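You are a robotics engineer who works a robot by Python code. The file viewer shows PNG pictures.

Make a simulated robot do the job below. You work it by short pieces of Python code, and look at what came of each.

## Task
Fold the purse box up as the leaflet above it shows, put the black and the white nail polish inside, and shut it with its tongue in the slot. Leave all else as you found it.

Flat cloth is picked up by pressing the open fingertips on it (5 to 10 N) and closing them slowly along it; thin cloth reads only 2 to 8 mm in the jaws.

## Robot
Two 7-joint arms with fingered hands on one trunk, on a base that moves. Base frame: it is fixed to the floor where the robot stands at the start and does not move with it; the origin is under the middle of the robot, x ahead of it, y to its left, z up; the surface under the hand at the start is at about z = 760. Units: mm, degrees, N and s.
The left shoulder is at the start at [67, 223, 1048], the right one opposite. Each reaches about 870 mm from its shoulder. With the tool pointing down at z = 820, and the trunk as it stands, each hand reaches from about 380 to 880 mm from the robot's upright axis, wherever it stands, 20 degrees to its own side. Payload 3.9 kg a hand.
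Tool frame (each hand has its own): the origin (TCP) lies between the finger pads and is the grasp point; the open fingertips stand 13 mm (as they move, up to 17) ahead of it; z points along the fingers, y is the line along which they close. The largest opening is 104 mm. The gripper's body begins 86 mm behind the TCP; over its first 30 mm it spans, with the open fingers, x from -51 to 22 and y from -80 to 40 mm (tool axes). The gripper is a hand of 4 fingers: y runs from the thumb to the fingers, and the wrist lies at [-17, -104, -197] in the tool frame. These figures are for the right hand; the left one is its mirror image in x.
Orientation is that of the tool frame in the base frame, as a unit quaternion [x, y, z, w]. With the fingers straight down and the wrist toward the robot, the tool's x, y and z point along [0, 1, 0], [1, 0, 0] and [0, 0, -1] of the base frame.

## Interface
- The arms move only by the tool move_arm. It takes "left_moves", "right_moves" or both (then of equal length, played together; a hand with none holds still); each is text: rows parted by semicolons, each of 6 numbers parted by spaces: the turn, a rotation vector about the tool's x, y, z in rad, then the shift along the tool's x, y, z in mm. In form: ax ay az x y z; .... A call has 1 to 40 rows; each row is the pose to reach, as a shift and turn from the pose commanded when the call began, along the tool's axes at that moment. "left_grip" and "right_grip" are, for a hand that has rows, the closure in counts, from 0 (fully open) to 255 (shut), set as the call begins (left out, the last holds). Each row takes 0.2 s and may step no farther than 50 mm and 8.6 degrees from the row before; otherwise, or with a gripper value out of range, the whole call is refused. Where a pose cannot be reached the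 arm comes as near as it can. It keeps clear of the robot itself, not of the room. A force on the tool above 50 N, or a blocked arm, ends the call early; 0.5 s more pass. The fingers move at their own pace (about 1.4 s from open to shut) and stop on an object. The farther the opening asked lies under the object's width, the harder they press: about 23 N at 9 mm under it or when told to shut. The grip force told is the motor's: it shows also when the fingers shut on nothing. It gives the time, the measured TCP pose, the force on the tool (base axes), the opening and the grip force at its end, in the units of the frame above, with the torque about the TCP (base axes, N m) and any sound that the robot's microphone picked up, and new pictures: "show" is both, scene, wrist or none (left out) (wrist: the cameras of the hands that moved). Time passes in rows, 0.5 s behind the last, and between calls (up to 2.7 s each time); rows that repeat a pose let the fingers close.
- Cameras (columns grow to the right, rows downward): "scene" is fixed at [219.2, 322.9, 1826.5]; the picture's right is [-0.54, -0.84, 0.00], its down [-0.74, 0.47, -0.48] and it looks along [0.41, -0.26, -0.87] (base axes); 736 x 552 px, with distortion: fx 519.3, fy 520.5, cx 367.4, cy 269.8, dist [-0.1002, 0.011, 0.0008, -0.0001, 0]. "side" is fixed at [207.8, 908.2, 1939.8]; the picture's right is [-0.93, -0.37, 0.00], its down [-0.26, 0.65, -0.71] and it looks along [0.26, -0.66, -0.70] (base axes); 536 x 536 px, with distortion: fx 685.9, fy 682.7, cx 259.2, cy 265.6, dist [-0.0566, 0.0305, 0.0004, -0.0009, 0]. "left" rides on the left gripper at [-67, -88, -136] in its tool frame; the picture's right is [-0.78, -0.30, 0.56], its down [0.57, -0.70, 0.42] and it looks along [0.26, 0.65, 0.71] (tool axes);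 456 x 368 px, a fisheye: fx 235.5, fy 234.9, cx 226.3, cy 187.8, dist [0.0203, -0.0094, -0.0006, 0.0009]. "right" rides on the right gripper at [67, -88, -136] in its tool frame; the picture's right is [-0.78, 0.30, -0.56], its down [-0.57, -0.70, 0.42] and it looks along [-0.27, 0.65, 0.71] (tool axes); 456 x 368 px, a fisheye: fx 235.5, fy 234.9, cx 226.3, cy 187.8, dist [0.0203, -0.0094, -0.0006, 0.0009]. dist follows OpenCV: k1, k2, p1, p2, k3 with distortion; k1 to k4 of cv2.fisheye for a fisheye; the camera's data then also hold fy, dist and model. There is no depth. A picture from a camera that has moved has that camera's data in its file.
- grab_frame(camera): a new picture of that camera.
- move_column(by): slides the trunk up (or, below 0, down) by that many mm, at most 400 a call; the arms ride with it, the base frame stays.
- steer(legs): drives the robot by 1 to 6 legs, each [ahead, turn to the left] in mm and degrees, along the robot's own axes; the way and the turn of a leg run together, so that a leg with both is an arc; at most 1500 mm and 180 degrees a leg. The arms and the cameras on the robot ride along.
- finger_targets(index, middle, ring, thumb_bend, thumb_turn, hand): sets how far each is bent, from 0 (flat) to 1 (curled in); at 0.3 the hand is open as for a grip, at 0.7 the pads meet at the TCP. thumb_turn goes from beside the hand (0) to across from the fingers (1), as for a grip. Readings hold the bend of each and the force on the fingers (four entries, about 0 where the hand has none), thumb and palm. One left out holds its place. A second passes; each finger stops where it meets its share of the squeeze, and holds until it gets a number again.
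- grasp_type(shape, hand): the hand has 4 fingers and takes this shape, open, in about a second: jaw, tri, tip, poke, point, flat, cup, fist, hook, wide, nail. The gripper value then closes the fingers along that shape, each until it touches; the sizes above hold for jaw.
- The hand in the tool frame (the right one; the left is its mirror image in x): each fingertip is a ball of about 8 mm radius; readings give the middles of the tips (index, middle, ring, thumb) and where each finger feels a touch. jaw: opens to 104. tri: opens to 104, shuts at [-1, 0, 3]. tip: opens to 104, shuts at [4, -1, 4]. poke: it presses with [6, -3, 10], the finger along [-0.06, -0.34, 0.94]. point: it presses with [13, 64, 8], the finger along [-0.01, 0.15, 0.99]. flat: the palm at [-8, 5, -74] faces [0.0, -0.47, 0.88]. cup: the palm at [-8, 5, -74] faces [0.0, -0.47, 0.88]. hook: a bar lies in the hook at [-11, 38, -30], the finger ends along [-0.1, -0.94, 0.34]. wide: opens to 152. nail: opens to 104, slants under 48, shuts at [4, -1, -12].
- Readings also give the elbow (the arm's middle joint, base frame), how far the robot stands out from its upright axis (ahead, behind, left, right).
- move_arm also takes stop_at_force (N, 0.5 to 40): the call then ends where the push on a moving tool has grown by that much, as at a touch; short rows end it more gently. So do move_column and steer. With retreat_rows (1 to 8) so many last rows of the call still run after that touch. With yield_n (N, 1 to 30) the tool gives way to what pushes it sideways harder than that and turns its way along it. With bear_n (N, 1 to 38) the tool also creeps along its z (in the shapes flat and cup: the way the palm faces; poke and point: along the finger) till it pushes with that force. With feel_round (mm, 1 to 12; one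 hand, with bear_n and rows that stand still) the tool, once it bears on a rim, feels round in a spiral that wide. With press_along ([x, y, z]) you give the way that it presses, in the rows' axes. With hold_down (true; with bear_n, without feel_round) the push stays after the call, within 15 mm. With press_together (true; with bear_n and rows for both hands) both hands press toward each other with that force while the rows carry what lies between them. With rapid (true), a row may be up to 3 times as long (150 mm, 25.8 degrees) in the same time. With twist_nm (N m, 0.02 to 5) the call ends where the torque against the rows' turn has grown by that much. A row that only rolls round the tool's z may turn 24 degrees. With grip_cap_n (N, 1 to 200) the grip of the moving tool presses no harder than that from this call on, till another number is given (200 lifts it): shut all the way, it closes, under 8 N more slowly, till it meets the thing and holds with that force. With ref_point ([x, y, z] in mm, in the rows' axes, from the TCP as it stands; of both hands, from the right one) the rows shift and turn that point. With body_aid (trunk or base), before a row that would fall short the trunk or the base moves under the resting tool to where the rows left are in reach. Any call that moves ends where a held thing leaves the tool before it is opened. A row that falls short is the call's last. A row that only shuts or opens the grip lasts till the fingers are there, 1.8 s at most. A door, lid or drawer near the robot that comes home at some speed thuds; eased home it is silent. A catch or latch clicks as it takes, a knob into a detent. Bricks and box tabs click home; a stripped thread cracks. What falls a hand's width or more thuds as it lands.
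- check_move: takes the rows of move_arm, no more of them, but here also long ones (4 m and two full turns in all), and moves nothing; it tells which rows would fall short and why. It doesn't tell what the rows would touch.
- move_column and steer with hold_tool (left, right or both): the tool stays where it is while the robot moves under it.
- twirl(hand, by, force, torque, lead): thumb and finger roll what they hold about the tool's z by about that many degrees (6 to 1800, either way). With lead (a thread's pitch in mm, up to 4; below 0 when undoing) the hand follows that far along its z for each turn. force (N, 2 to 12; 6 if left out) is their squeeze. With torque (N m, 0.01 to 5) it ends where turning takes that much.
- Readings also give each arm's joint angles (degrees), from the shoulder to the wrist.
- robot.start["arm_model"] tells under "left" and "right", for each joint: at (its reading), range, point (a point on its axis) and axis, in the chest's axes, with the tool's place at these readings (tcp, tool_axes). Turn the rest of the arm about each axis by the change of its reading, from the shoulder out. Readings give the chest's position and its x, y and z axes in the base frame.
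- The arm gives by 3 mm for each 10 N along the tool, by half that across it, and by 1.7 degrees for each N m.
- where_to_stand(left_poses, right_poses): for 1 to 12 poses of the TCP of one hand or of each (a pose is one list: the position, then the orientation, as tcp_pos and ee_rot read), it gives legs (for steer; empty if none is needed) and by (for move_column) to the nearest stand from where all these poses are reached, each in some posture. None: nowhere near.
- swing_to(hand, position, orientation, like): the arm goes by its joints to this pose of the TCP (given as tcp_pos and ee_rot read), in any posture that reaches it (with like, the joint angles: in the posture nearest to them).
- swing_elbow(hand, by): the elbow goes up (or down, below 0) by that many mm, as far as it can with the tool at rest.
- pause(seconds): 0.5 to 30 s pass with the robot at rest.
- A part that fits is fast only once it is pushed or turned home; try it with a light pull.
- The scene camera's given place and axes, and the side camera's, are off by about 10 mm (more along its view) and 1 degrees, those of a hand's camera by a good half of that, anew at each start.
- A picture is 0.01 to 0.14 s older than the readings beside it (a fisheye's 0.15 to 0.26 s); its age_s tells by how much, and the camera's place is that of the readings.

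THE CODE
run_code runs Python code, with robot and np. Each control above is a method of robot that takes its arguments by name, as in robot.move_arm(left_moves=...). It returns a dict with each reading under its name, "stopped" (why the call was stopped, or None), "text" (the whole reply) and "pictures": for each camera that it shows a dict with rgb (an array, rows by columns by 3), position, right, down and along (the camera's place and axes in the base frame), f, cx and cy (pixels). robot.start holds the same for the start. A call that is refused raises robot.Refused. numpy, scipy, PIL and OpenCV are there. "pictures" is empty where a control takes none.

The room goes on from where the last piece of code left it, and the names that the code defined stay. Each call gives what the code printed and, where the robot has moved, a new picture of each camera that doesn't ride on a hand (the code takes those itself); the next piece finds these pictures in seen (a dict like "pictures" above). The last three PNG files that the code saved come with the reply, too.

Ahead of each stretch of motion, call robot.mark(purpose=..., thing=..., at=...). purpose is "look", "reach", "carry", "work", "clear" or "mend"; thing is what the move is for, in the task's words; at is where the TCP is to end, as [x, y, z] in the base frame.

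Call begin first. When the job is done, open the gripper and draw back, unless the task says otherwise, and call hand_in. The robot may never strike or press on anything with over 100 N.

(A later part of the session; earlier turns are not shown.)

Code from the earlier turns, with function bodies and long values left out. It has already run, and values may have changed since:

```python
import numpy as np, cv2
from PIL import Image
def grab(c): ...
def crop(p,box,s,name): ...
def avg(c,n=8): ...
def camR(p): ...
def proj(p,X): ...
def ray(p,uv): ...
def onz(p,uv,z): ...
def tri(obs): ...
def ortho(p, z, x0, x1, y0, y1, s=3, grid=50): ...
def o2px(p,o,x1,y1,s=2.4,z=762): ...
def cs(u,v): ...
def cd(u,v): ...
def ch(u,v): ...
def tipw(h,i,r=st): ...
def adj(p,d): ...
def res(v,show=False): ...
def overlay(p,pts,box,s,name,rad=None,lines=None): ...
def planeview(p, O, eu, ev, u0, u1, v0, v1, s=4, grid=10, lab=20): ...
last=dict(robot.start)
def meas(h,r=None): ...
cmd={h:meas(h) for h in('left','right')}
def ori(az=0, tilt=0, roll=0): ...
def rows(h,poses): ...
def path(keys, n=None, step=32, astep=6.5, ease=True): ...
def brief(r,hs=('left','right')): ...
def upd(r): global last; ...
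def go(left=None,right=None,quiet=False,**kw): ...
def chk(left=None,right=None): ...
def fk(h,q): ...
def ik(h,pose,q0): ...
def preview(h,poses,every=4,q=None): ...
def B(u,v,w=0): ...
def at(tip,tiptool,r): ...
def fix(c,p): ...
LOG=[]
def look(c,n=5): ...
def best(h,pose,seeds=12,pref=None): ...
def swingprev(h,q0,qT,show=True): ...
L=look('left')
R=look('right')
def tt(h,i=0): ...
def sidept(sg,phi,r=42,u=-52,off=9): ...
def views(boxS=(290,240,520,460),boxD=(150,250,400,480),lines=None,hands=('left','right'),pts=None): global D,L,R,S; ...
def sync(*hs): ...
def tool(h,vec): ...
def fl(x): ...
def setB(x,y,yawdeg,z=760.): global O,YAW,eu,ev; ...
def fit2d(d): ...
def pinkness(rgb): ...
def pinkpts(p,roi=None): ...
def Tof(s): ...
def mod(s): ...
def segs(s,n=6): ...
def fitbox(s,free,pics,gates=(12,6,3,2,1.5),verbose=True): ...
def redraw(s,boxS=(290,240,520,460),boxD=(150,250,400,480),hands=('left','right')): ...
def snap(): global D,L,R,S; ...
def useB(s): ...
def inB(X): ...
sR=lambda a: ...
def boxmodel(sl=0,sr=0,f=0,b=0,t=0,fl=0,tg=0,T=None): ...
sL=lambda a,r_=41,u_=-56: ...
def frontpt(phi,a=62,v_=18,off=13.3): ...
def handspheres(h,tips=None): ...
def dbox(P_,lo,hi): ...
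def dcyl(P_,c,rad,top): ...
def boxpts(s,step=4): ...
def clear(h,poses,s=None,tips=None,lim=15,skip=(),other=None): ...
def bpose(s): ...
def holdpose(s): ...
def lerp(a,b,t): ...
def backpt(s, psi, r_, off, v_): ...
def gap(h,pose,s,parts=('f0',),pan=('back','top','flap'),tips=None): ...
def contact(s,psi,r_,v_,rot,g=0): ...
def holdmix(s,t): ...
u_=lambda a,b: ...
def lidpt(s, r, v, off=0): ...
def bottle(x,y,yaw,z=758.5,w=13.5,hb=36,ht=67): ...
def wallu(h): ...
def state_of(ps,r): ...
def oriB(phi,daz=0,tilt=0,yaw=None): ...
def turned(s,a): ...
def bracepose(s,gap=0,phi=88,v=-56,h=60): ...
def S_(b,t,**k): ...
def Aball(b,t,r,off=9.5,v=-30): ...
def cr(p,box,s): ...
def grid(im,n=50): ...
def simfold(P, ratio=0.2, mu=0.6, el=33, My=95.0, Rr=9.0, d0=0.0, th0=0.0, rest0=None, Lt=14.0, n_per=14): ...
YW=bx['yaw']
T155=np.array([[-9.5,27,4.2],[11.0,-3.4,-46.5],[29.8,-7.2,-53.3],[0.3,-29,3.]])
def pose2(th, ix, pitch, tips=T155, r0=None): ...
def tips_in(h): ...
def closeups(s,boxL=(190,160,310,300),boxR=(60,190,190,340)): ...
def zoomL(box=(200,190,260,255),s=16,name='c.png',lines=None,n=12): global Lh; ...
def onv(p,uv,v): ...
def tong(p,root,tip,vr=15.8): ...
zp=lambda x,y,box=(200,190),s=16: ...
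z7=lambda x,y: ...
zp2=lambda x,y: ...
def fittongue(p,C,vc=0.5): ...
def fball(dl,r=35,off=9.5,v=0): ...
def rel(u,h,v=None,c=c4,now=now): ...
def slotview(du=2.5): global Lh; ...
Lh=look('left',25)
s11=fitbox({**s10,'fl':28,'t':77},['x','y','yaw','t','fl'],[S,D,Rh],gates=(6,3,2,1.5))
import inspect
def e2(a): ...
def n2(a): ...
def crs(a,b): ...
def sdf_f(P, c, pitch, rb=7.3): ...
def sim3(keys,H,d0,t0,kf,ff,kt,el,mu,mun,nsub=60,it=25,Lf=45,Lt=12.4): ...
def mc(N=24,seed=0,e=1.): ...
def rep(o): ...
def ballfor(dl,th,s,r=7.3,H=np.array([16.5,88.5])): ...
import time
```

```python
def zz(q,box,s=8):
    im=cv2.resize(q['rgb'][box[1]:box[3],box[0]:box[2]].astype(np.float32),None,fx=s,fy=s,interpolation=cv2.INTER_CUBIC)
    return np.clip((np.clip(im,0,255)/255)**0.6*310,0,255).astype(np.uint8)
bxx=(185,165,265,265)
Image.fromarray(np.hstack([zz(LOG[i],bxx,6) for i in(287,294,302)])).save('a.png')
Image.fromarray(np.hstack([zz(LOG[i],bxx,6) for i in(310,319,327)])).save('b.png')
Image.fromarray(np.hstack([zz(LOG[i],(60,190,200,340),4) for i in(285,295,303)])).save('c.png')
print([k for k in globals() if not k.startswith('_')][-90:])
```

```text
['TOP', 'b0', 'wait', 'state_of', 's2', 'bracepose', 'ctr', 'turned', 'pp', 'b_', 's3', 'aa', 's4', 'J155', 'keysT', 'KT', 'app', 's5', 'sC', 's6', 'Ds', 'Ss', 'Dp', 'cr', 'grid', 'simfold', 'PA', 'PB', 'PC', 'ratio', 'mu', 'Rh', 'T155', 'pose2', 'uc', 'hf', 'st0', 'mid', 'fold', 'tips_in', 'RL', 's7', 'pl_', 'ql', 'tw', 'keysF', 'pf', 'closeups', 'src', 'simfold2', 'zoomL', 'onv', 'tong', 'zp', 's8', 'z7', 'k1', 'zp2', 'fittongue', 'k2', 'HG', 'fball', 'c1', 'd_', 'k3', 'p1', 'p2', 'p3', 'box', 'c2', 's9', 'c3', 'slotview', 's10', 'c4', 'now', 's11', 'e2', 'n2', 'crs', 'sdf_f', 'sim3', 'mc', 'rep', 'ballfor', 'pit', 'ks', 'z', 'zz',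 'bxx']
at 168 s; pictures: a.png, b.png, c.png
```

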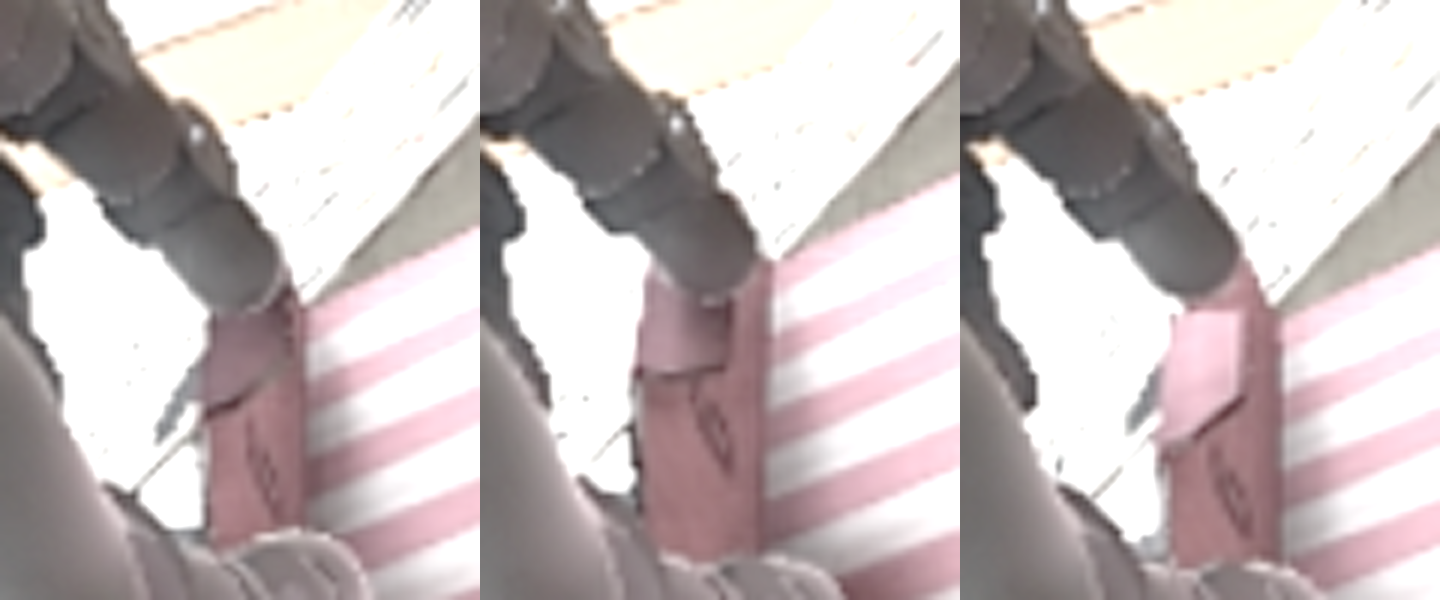

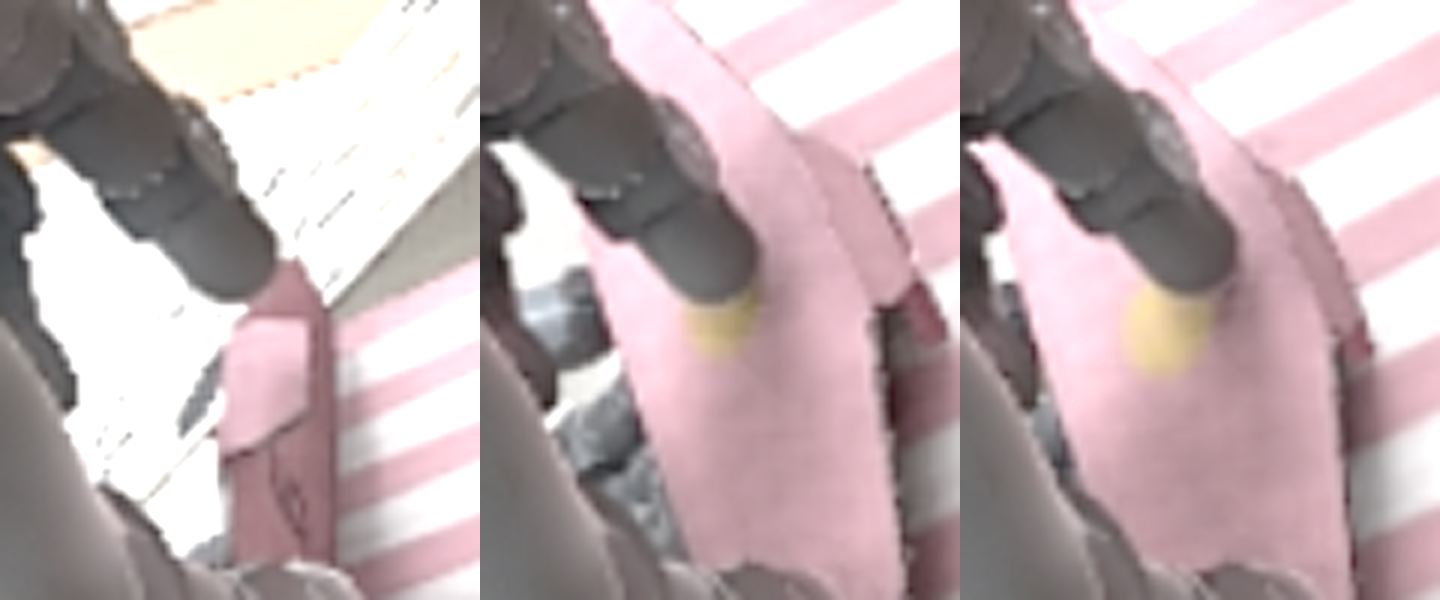

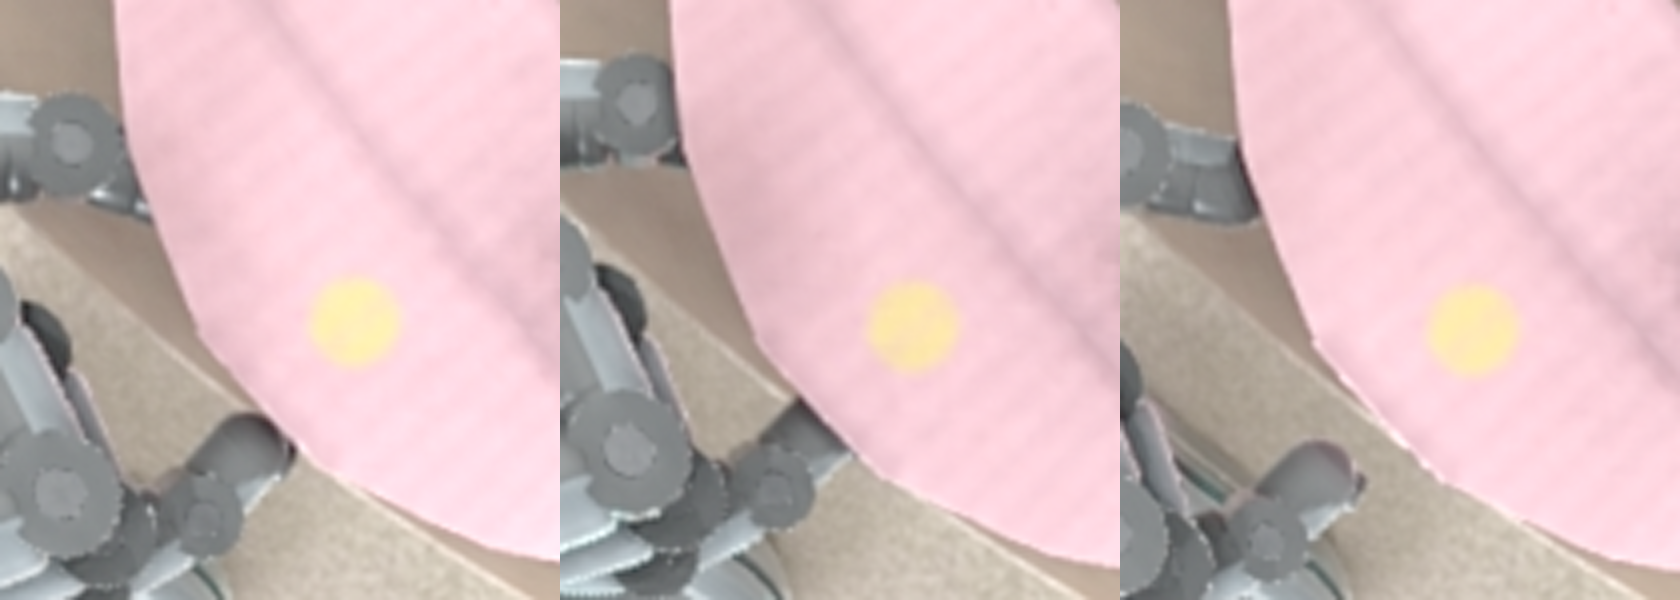

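```python
def ev_(ks,N=40,e=1.5,show=False):
    o=sim3(ks,nsub=16,it=25,**mc(N,1,e))
    if show: rep(o)
    Fm=np.max([np.linalg.norm(x[8],axis=1) for x in o],0); c,dl,th,tr=o[-1][:4]
    pk=np.max([x[2] for x in o],0)
    return 'peak %.1f+-%.1f [%.0f %.0f] dl %.1f Fmax %.1f/%.1f'%(pk.mean(),pk.std(),pk.min(),pk.max(),dl.mean(),np.median(Fm),Fm.max())
for pit in(-12,-6,0):
  for nm,pts in dict(a=[(-21,45),(-16,50),(-15,54),(-15.5,58),(-16.5,61)],
                   b=[(-19,44),(-15,49),(-14,54),(-15,58),(-16,61)],
                   c=[(-21,45),(-17.5,50),(-17,54),(-17.5,58),(-18,61)],
                   d=[(-21,45),(-17,50),(-17,56),(-17.5,61),(-18,65)],
                   e=[(-19,44),(-16,49),(-16.5,55),(-17,60),(-14,61)]).items():
    print(pit,nm,ev_([[*p,pit] for p in pts]))
```

```text
-12 a peak 147.9+-3.0 [140 154] dl 25.4 Fmax 9.9/29.3
-12 b peak 147.2+-3.2 [137 152] dl 25.1 Fmax 7.4/23.5
-12 c peak 146.4+-3.3 [137 152] dl 25.6 Fmax 8.0/19.1
-12 d peak 152.9+-1.8 [148 157] dl 19.8 Fmax 9.1/22.6
-12 e peak 148.5+-1.8 [144 153] dl 24.9 Fmax 7.7/16.7
-6 a peak 150.4+-2.9 [140 156] dl 26.3 Fmax 6.1/17.1
-6 b peak 149.9+-4.0 [137 156] dl 26.0 Fmax 5.1/13.8
-6 c peak 148.9+-3.8 [137 155] dl 26.2 Fmax 6.1/17.3
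-6 d peak 156.3+-1.9 [152 161] dl 20.8 Fmax 6.8/17.3
-6 e peak 151.5+-1.9 [147 156] dl 26.3 Fmax 5.2/9.8
0 a peak 153.2+-3.9 [140 159] dl 26.9 Fmax 5.6/12.7
0 b peak 152.6+-5.1 [137 159] dl 26.6 Fmax 4.2/10.1
0 c peak 150.7+-5.0 [136 159] dl 26.5 Fmax 5.8/12.7
0 d peak 159.6+-2.5 [153 165] dl 21.5 Fmax 6.0/14.5
0 e peak 154.5+-2.6 [147 159] dl 27.2 Fmax 4.4/9.3
at 168 s; pictures: none, as the robot has not moved
```

```python
rT=oriB(82,12)
print('tips now',np.round(last['left_fingertips'],1))
p0=at(B(-17.5,2,42.5),T155[0],rT)
kk=path([cmd['left'],p0],n=5)
push=[at(B(u,2,h),T155[0],rT) for u,h in[(-17,46),(-15.5,50),(-15.5,55),(-16,59),(-16,62)]]
chk(left=kk+push)
sA=dict(s11); sB=dict(s11); 
print(s11['fl'])
clear('left',kk,sA,tips=T155,lim=20)
print([ (k,np.round([inB(x) for x in P_],1)) for k,P_ in zip(range(20),mod(s11))][-2:] if not isinstance(mod(s11),dict) else mod(s11).keys())
for p,r in push: print([np.round(inB(p+r.apply(t)),1) for t in T155])
for pit in(-8,):
    ks=[[*p,pit] for p in[(-17.5,42.5),(-17,46),(-15.5,50),(-15.5,55),(-16,59),(-16,62)]]
    print(ev_(ks,show=True))
```

```text
tips now [[ -9.4  27.2   4.2]
 [ 11.2  -3.9 -45.7]
 [ 30.2  -7.1 -54.1]
 [ -0.6 -29.    2.7]]
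every row is in reach
left fingertips at the last pose, as now bent (base frame): [[498.0, 27.0, 823.0], [450.0, 59.0, 850.0], [445.0, 62.0, 870.0], [497.0, 84.0, 832.0]]
37.36075827367596
left clear: [(-0.6, 'tongue', 'f0', 0), (5.1, 'flap', 'f0', 0), (8.1, 'flap', 'thumb', 0), (14.8, 'flap', 'f1', 0), (14.8, 'tongue', 'f1', 0), (18.2, 'front', 'f0', 0)]
[(9, array([[ 15.8,  75.7,  88.8],
       [ -0.9,  75.5,  76.1],
       [-12.5,  50.4,  67. ],
       [-20. ,  16.3,  61. ],
       [-19.6, -15.7,  61. ],
       [-11.2, -49.6,  67. ],
       [  1.1, -74.5,  76.1],
       [ 17.8, -74.2,  88.8]])), (10, array([[-20. ,  16.3,  61. ],
       [-10. ,  11.4,  51.1],
       [ -9.7, -10.6,  51.1],
       [-19.6, -15.7,  61. ]]))]
[array([-17.,   2.,  46.]), array([-69.6,  21.9,  73.4]), array([-74.5,  24.8,  92.9]), array([-28.5,  56.8,  55.9])]
[array([-15.5,   2. ,  50. ]), array([-68.1,  21.9,  77.4]), array([-73. ,  24.8,  96.9]), array([-27. ,  56.8,  59.9])]
[array([-15.5,   2. ,  55. ]), array([-68.1,  21.9,  82.4]), array([-73. ,  24.8, 101.9]), array([-27. ,  56.8,  64.9])]
[array([-16.,   2.,  59.]), array([-68.6,  21.9,  86.4]), array([-73.5,  24.8, 105.9]), array([-27.5,  56.8,  68.9])]
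[array([-16.,   2.,  62.]), array([-68.6,  21.9,  89.4]), array([-73.5,  24.8, 108.9]), array([-27.5,  56.8,  71.9])]
[-17.2  44.2  -8. ] dl 37.5+-1.9 th 94.1+-0.8 rest 94.0+-0.0 | ball 0.0N s0.0 | nail 0.0N s0.0 [-0.  0.]
[-17.  46.  -8.] dl 37.4+-2.0 th 94.6+-2.0 rest 94.0+-0.0 | ball 0.1N s0.0 | nail 0.0N s0.0 [-0.   0.1]
[-16.2  48.   -8. ] dl 36.9+-2.1 th 99.2+-4.7 rest 94.0+-0.0 | ball 0.5N s10.9 | nail 0.1N s0.0 [0.1 0.6]
[-15.5  50.   -8. ] dl 36.1+-2.2 th 109.1+-5.3 rest 94.0+-0.0 | ball 1.1N s10.2 | nail 0.1N s0.0 [0.3 1.2]
[-15.5  52.5  -8. ] dl 34.3+-2.2 th 120.0+-5.7 rest 94.0+-0.0 | ball 1.9N s9.1 | nail 0.0N s0.0 [0.7 1.9]
[-15.5  55.   -8. ] dl 32.6+-2.2 th 131.6+-6.4 rest 95.0+-2.0 | ball 3.1N s7.8 | nail 0.0N s0.0 [1.8 2.8]
[-15.8  57.   -8. ] dl 30.7+-2.1 th 139.1+-5.9 rest 98.4+-3.9 | ball 3.7N s6.7 | nail 0.0N s0.0 [2.8 3.4]
[-16.  59.  -8.] dl 28.4+-1.8 th 144.7+-4.8 rest 102.9+-4.2 | ball 4.0N s5.1 | nail 0.0N s0.0 [3.4 3.8]
[-16.   60.5  -8. ] dl 26.5+-1.6 th 148.2+-3.5 rest 106.2+-3.5 | ball 4.0N s4.9 | nail 0.0N s0.0 [3.6 3.8]
[-16.  62.  -8.] dl 24.5+-1.5 th 151.1+-2.6 rest 109.1+-2.6 | ball 4.0N s5.1 | nail 0.0N s0.0 [3.7 3.7]
peak 151.1+-2.6 [142 156] dl 24.5 Fmax 5.7/11.5
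at 168 s; pictures: scene, side
```

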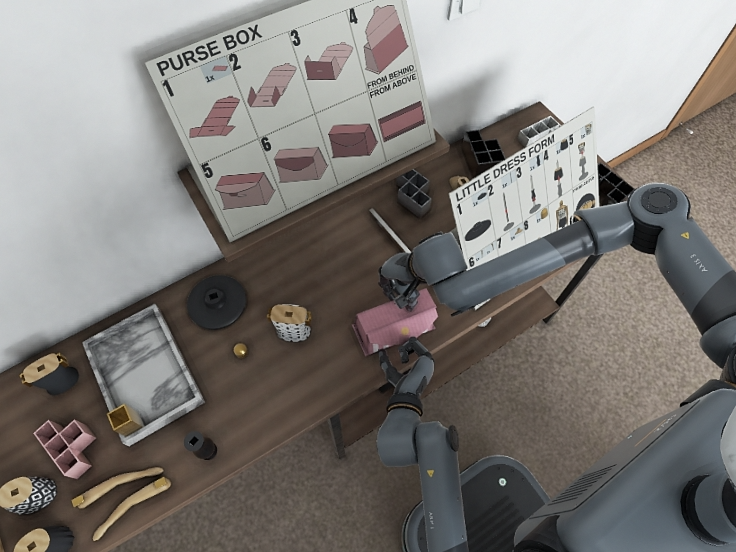

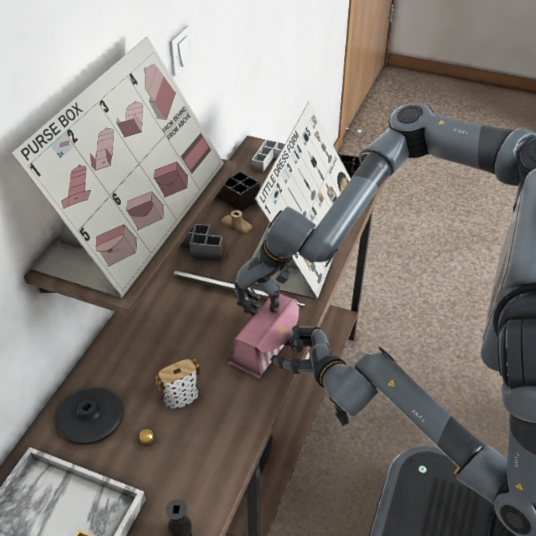

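```python
pT=at(B(-15.5,2,52.5),T155[0],rT)
robot.mark(purpose='work',thing='tongue of the purse box (bend it further)',at=list(map(float,pT[0])))
Lk=path([cmd['left'],p0],n=5)+[at(B(u,2,h),T155[0],rT) for u,h in[(-17.3,44.5),(-17,47),(-16.2,49.5),(-15.7,51.5),(-15.5,52.5)]]
pr,qr=cmd['right']
Rk=[(pr+np.array([0,0,-6.5*min(1,(i+1)/4)]),qr) for i in range(len(Lk))]
RL=go(Lk,Rk); tips_in('left'); tips_in('right')
snap(); zoomL((190,170,260,260),12,'a.png',n=25)
Image.fromarray(zz(R,(60,130,300,340),5)).save('b.png')
```

```text
t 170.1 stopped: None
left p [494.   55.2 822.6] dp [-0.55 -0.16 -0.89] dang 0.3 F [-0.1, 0.4, -1.1] ff [1.0, 0.0, 0.0, 0.0, 0.0, 0.0] w 39.5 J [-21.1, 17.7, -34.1, 118.6, 33.6, -9.2, -115.4]
right p [563.3  -2.2 855.7] dp [1.3 2.6 3.4] dang 0.3 F [0.6, -0.7, 7.8] ff [0.1, 0.0, 0.1, 0.0, 8.3, 0.1] w 25.5 J [72.7, 41.1, -85.3, 101.2, 56.3, -67.0, 75.9]
{'left_touch': [[-3.1, 27.1, 4.3], None, None, None], 'right_touch': [None, None, None, [4.3, -26.2, 14.0]], "left joints allow a turn about the tool's z of": [190.0, -210.0], "right joints allow a turn about the tool's z of": [110.0, -120.0]}
left [array([-16.4,   2. ,  51.9]), array([-67.9,  22.2,  79.1]), array([-74.1,  24.3,  99.1]), array([-28. ,  56.4,  60.5])] [array([-14.9,   1.9,  58.1]), None, None, None]
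right [array([71.3, -0.1, 85.1]), array([ 77.4, -19. ,  85.1]), array([ 84.5, -37.6,  88. ]), array([ 32.3, -22.2,  96.5])] [None, None, None, array([ 26.2, -20.2,  88.1])]
at 170 s; pictures: scene, side, a.png, b.png
```

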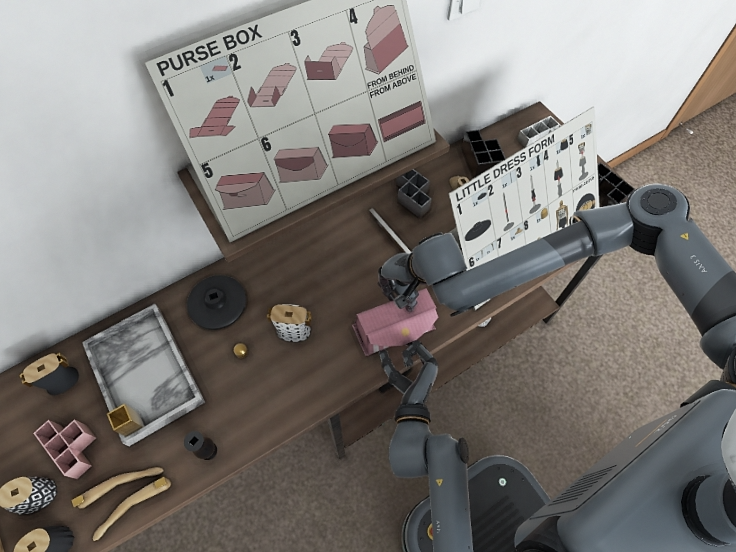

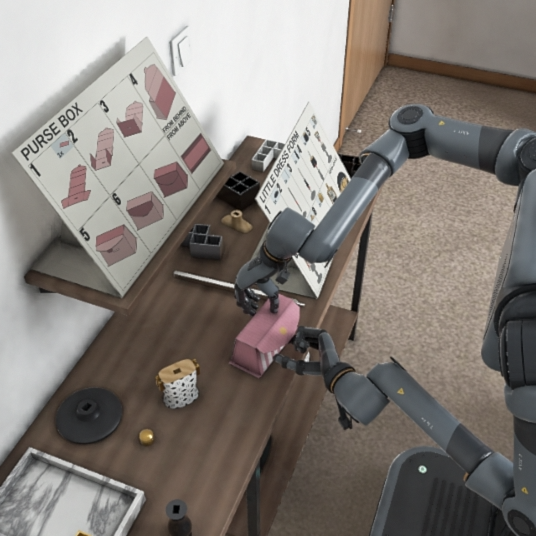

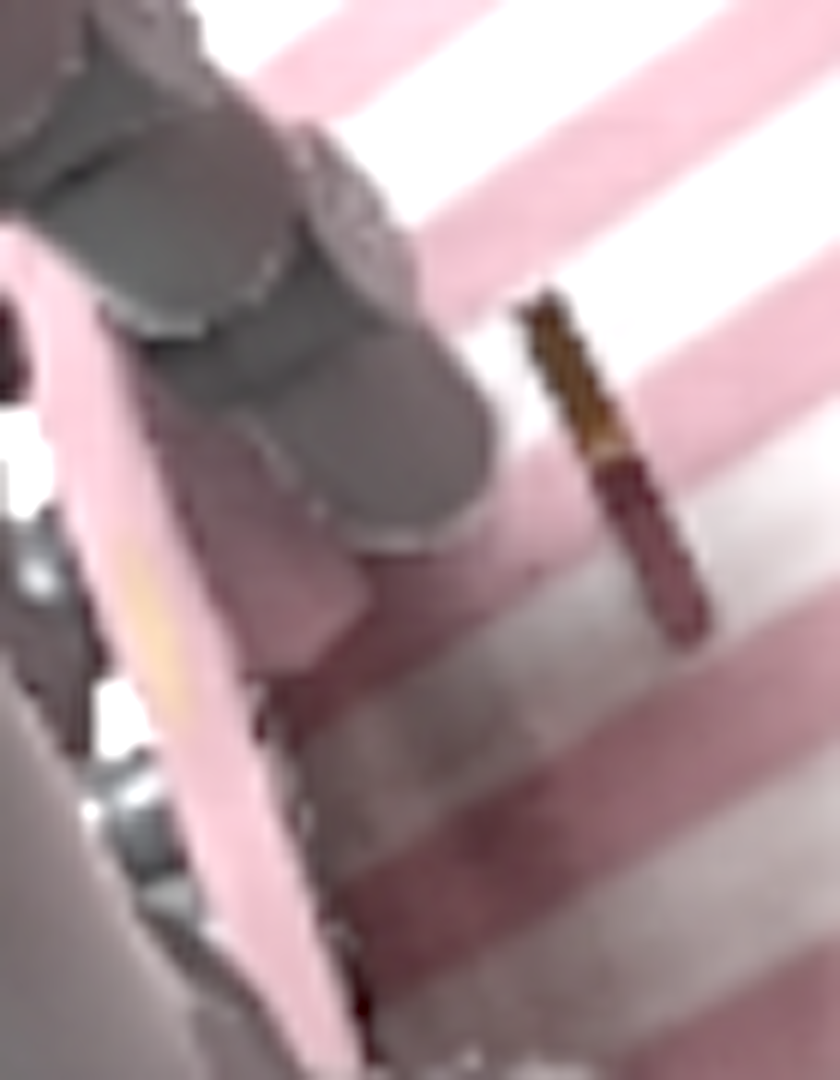

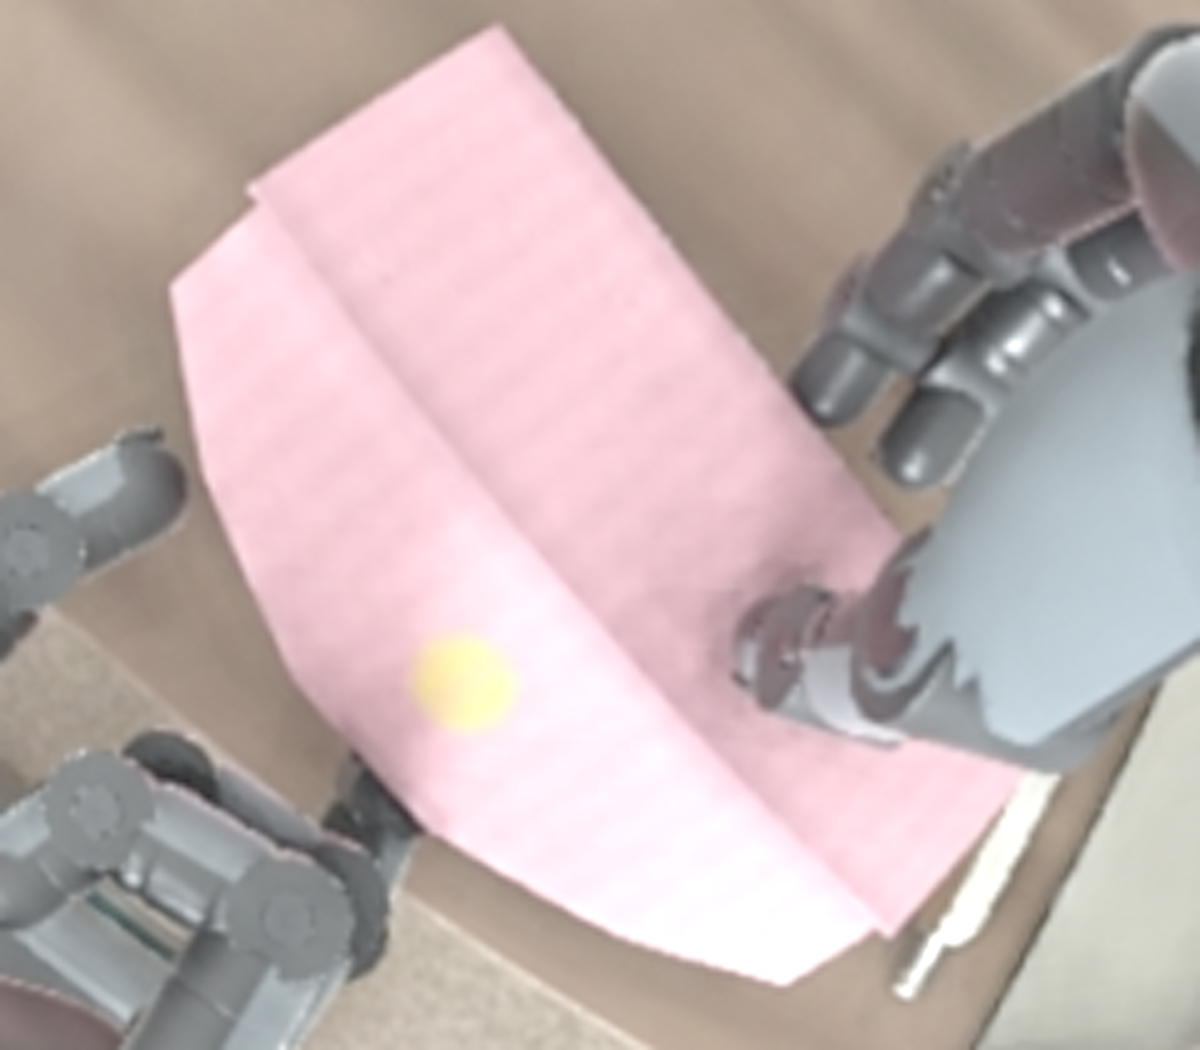

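```python
z12=lambda x,y:zp(x,y,(190,170),12)
print('cam',np.round(inB(np.array(Lh['position'])),1))
for nm,xy,v in[('root',(243,680),16.5),('tip',(368,600),11.4),('slotLL',(712,622),17.5),('slotLU',(668,648),17.5)]:
    print(nm,np.round(onv(Lh,z12(*xy),v),1))
def drawp(p,polys,box,s,name,gam=.6):
    im=zz(p,box,s).copy()
    for P,col in polys:
        uv=(proj(p,np.array(P))-np.array(box[:2])+.5)*s
        cv2.polylines(im,[np.round(uv).astype(np.int32)],False,col,1,cv2.LINE_AA)
    Image.fromarray(im).save(name)
pl_,ql=meas('left'); bc=pl_+ql.apply(last['left_fingertips'][0])
cam=np.array(Lh['position']); d=bc-cam; d/=np.linalg.norm(d); a1=np.cross(d,[0,0,1]); a1/=np.linalg.norm(a1); a2=np.cross(d,a1)
circ=[bc+6.4*(a1*np.cos(t)+a2*np.sin(t)) for t in np.linspace(0,2*np.pi,30)]
def tg(dl,th,H=(16.5,88.5),vc=.5):
    Q=np.array(H)+45*e2(dl); T=Q+12.4*e2(dl+th)
    return [B(Q[0],vc+16,Q[1]),B(T[0],vc+11,T[1]),B(T[0],vc-11,T[1]),B(Q[0],vc-16,Q[1]),B(Q[0],vc+16,Q[1])]
drawp(Lh,[(circ,(0,255,0)),(tg(34,105),(0,0,255)),(tg(34,125),(255,255,0)),([B(10,-14.5,41.3),B(10,17.5,41.3),B(10.7,17.5,45.7),B(10.7,-14.5,45.7)],(0,255,255))],(190,170,260,260),12,'a.png')
sx=dict(s11); sx['fl']=33
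drawp(R,[(list(P_)+[P_[0]],(0,0,255)) for P_ in mod(sx)[-3:-1]],(60,130,300,340),5,'b.png')
```

```text
cam [-187.    83.6    9.1]
root [489.9  44.8 826.1]
tip [499.4  37.6 819.4]
slotLL [521.2  39.4 802.3]
slotLU [521.5  39.3 806.2]
at 170 s; pictures: a.png, b.png
```

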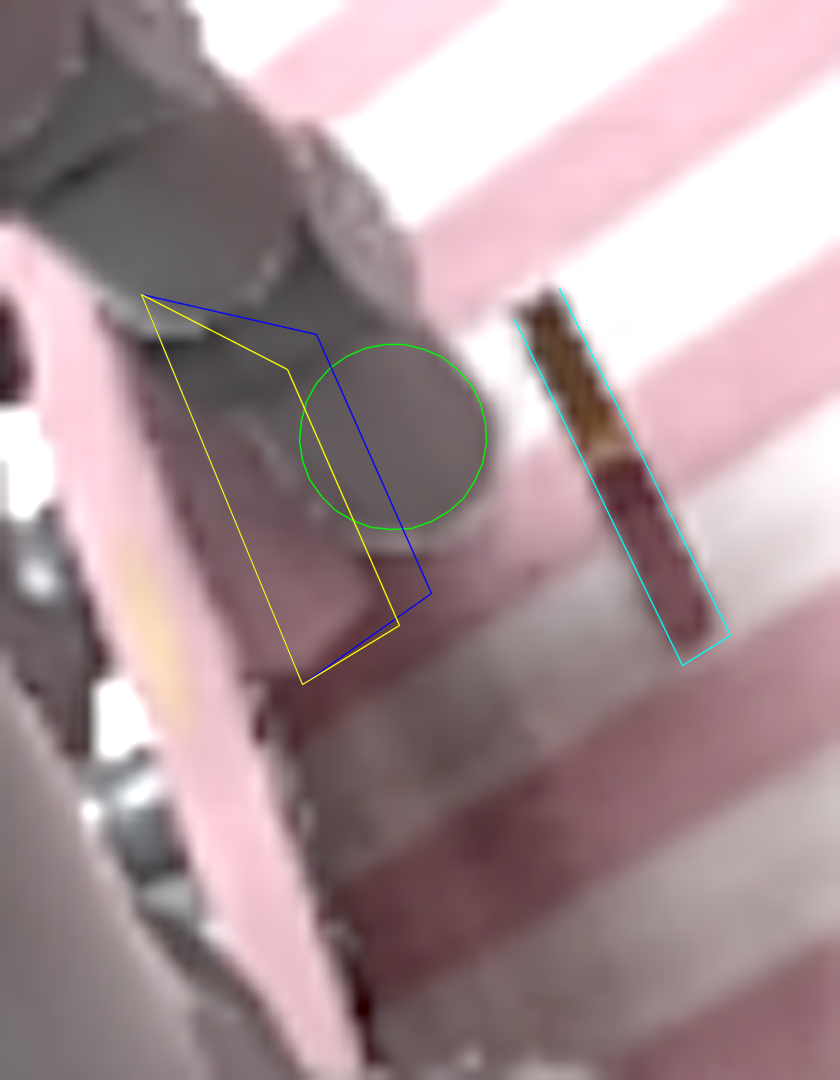

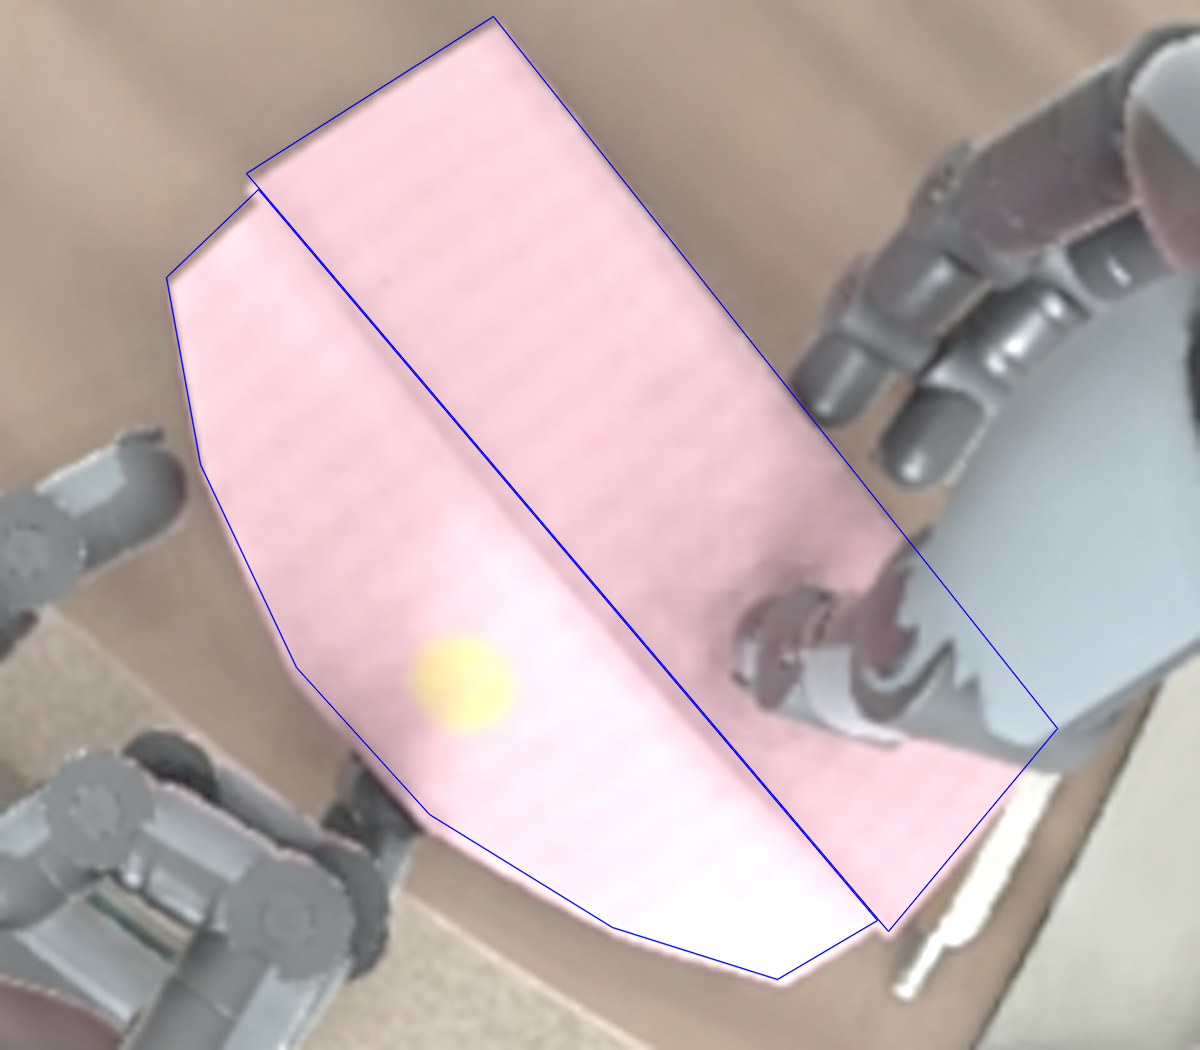

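```python
LOGA={'a':(Lh,R)}
Lk=[at(B(u,2,h),T155[0],rT) for u,h in[(-15.4,54.3),(-15.3,56.3),(-15.2,58.2),(-15.2,59.5)]]
RL=go(Lk); tips_in('left'); tips_in('right'); print(last['right_force'] if 'right_force' in last else [k for k in last])
R=look('right',9); zoomL((190,170,260,260),12,'a.png',n=25)
Image.fromarray(zz(R,(60,130,300,340),5)).save('b.png')
```

```text
t 171.3 stopped: None
left p [493.6  54.5 830.6] dp [-1.25 -0.8   0.11] dang 0.4 F [-0.1, 0.7, -1.7] ff [1.3, 0.1, 0.0, 0.1, 0.0, 0.0] w 41.7 J [-21.7, 17.0, -33.8, 120.0, 32.5, -10.6, -115.0]
{'left_touch': [[-3.4, 27.9, 2.9], None, None, None], 'right_touch': [None, None, None, [3.8, -28.0, 12.4]], "left joints allow a turn about the tool's z of": [200.0, -210.0]}
left [array([-17.2,   0.9,  60.6]), array([-68.1,  21.3,  87.1]), array([-74.3,  23.3, 107.1]), array([-28.3,  55.7,  68.6])] [array([-16.4,   0. ,  65.9]), None, None, None]
right [array([72.5, -0.9, 84.4]), array([ 78.6, -19.8,  84.6]), array([ 85.7, -38.4,  87.5]), array([ 34.3, -23.1,  97.5])] [None, None, None, array([ 26.3, -22. ,  89.5])]
['stopped', 'text', 'time_s', 'left_tcp_pos', 'left_ee_rot', 'left_wrist_force', 'left_ft_torque', 'left_grip_width', 'left_gripper_force', 'left_shape', 'left_bend', 'left_finger forces', 'left_fingertips', 'left_joint angles', 'left_elbow', 'right_tcp_pos', 'right_ee_rot', 'right_wrist_force', 'right_ft_torque', 'right_grip_width', 'right_gripper_force', 'right_shape', 'right_bend', 'right_finger forces', 'right_fingertips', 'right_joint angles', 'right_elbow', 'trunk travel left (down, up)', 'robot x, y, heading', 'stands out', 'chest position', 'chest axes', 'pictures', 'arm_model', 'left_mean force', 'right_mean force', "left joints allow a turn about the tool's z of", "right joints allow a turn about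 the tool's z of", 'left_still pressing with', 'left_touch', 'right_touch', 'stopped in row 6 (left hand)', 'heard', 'stopped in row 7 (left hand)']
at 171 s; pictures: scene, side, a.png, b.png
```

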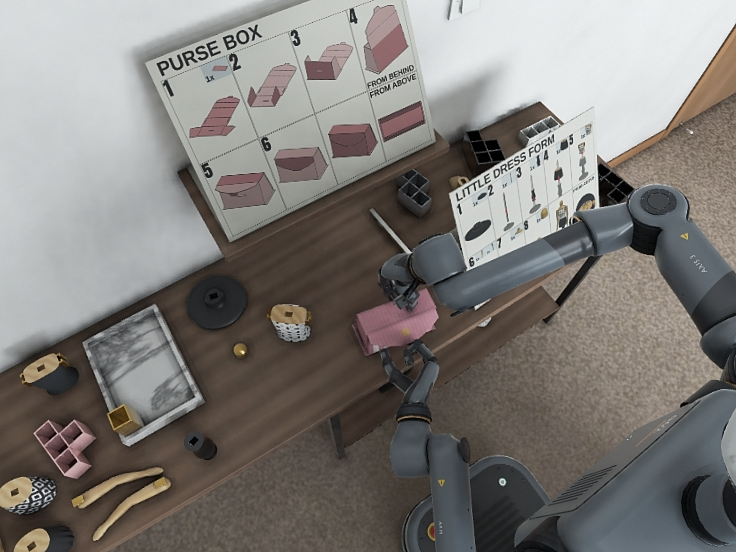

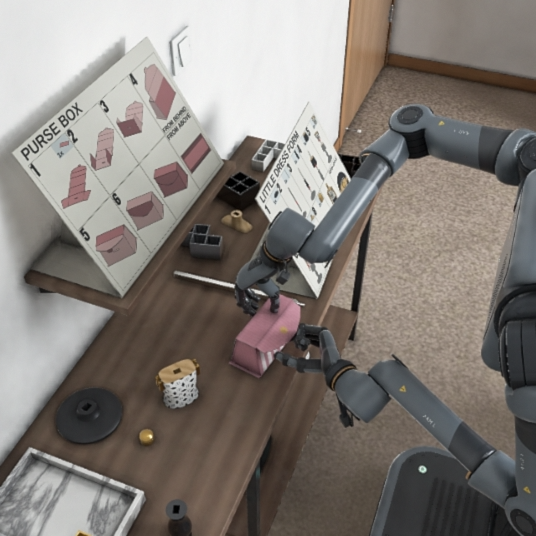

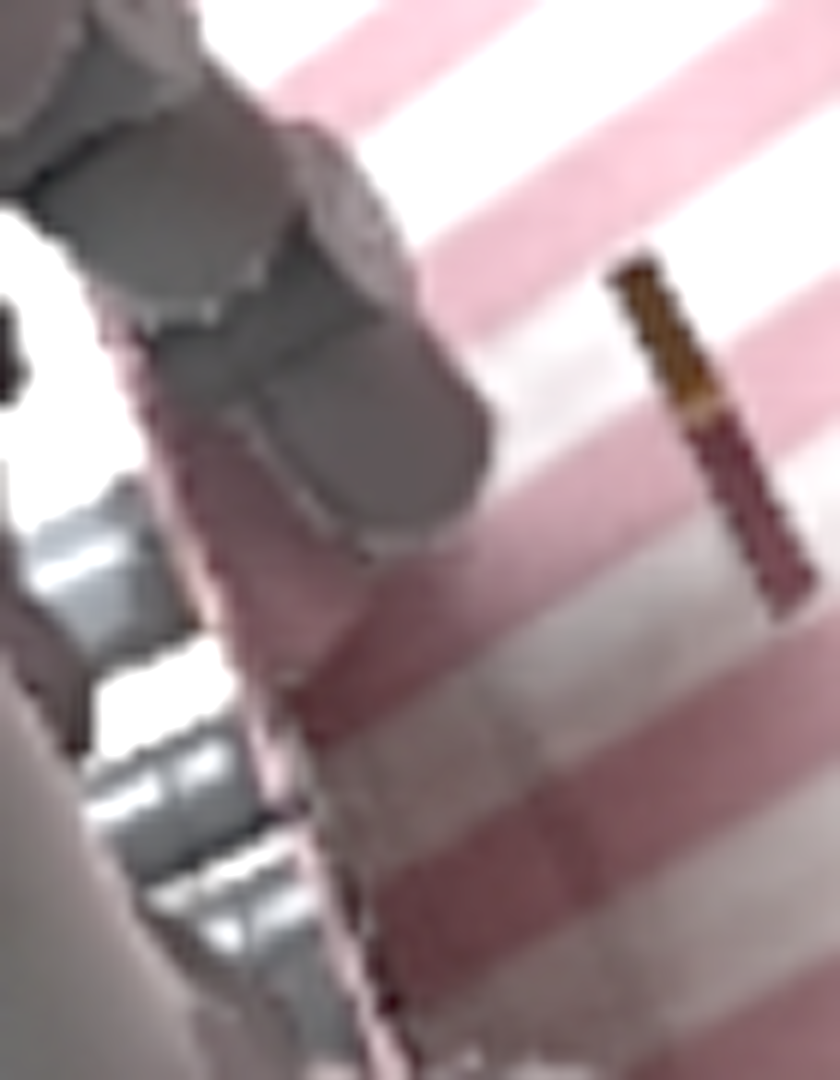

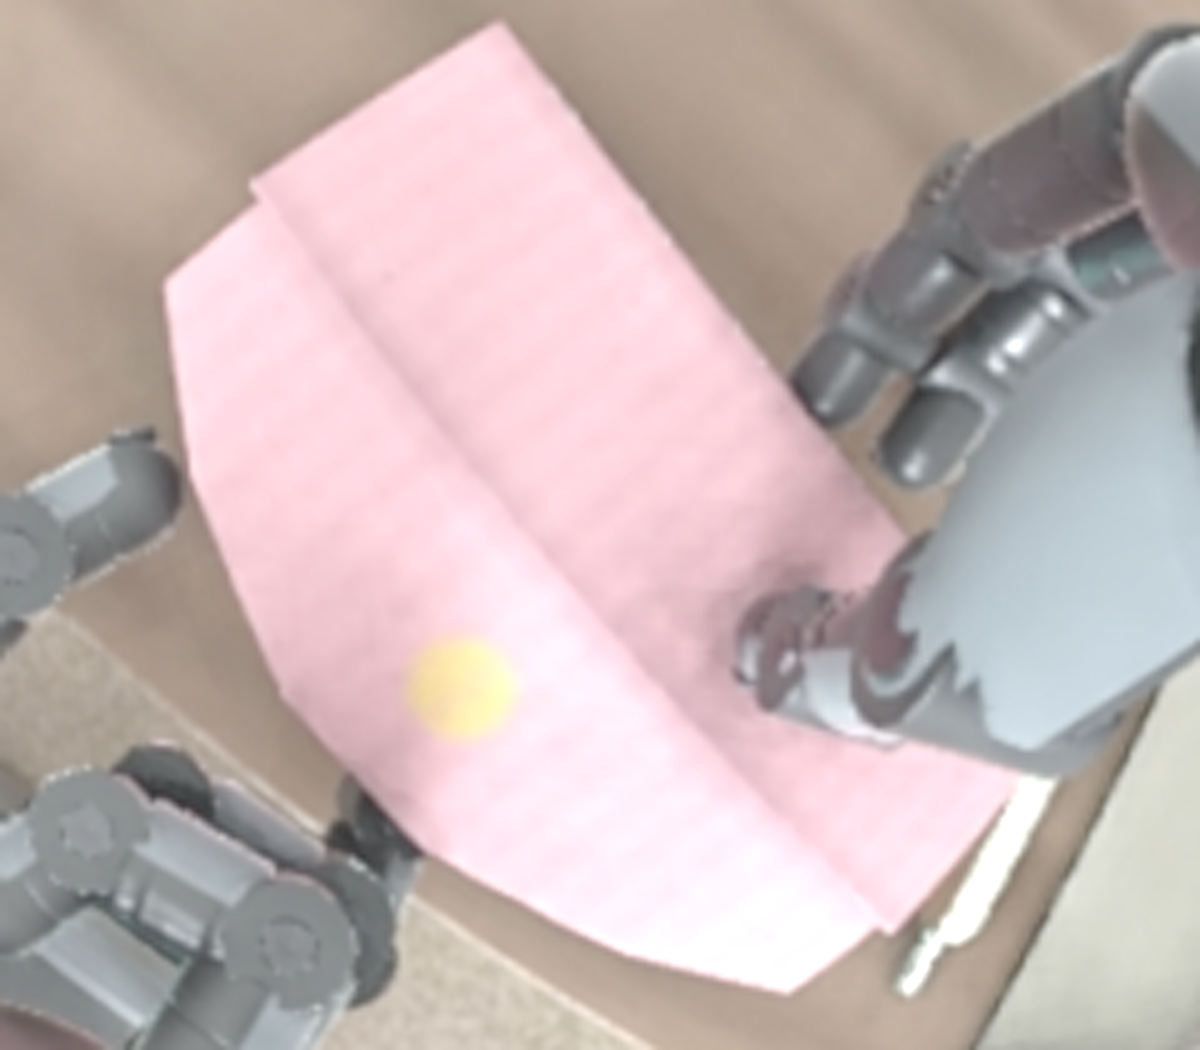

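```python
print(RL['text'])
LOGA['b']=(Lh,R)
Lh=look('left',60)
def enh(q,box,s,lo=2,hi=98):
    c=q['rgb'][box[1]:box[3],box[0]:box[2]].astype(np.float32)
    im=cv2.resize(c,None,fx=s,fy=s,interpolation=cv2.INTER_CUBIC)
    g=im[...,1]; a,b=np.percentile(g,[lo,hi]); return np.clip((im-a)/(b-a)*220+10,0,255).astype(np.uint8), np.clip((g-a)/(b-a)*255,0,255).astype(np.uint8)
bb=(204,208,230,238)
i1,g1=enh(LOGA['a'][0],bb,26,1,80); i2,g2=enh(Lh,bb,26,1,80)
Image.fromarray(np.hstack([g1,g2])).save('a.png')
print(Lh['rgb'].dtype)
```

```text
time_s: 171.3
left_tcp_pos: [493.6, 54.5, 830.6]
left_ee_rot: [0.755, 0.006, 0.655, -0.004]
left_wrist_force: [-0.1, 0.7, -1.7]
left_ft_torque: [0.0, 0.03, 0.0]
left_grip_width: 41.7
left_gripper_force: 0.0
left_shape: tip
left_bend: [0.56, 0.93, 0.95, 0.55, 1.0]
left_finger forces: [1.3, 0.1, 0.0, 0.1, 0.0, 0.0]
left_fingertips: [[-8.7, 26.9, 3.0], [11.2, -3.9, -45.7], [30.2, -7.1, -54.1], [-0.6, -29.0, 2.7]]
left_touch: [[-3.4, 27.9, 2.9], -, -, -]
left_joint angles: [-21.7, 17.0, -33.8, 120.0, 32.5, -10.6, -115.0]
left_elbow: [-22.9, 286.9, 917.8]
right_tcp_pos: [564.3, -3.2, 855.1]
right_ee_rot: [0.653, 0.746, -0.099, -0.089]
right_wrist_force: [-0.6, -1.1, 7.4]
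right_ft_torque: [0.0, 0.23, 0.02]
right_grip_width: 29.2
right_gripper_force: 0.1
right_shape: jaw
right_bend: [0.59, 0.59, 0.59, 0.58, 1.0]
right_finger forces: [0.4, 0.0, 0.1, 0.0, 7.0, 0.1]
right_fingertips: [[8.6, 22.1, 4.0], [-11.3, 21.7, 3.9], [-31.2, 21.5, 0.9], [0.1, -23.2, 2.8]]
right_touch: [-, -, -, [3.8, -28.0, 12.4]]
right_joint angles: [72.6, 41.1, -85.4, 101.3, 56.2, -67.0, 76.0]
right_elbow: [356.6, -327.7, 1148.1]
left joints allow a turn about the tool's z of: [200.0, -210.0]
trunk travel left (down, up): [-640.0, 300.0]
robot x, y, heading: [-2.9, -0.6, -0.2]
stands out: [633.0, 235.0, 357.0, 397.0]
chest position: [-0.1, 0.1, 1187.8]
chest axes: [[1.0, 0.0, 0.0006], [0.0, 1.0, 0.0001], [-0.0006, -0.0001, 1.0]]
uint8
at 171 s; pictures: a.png
```

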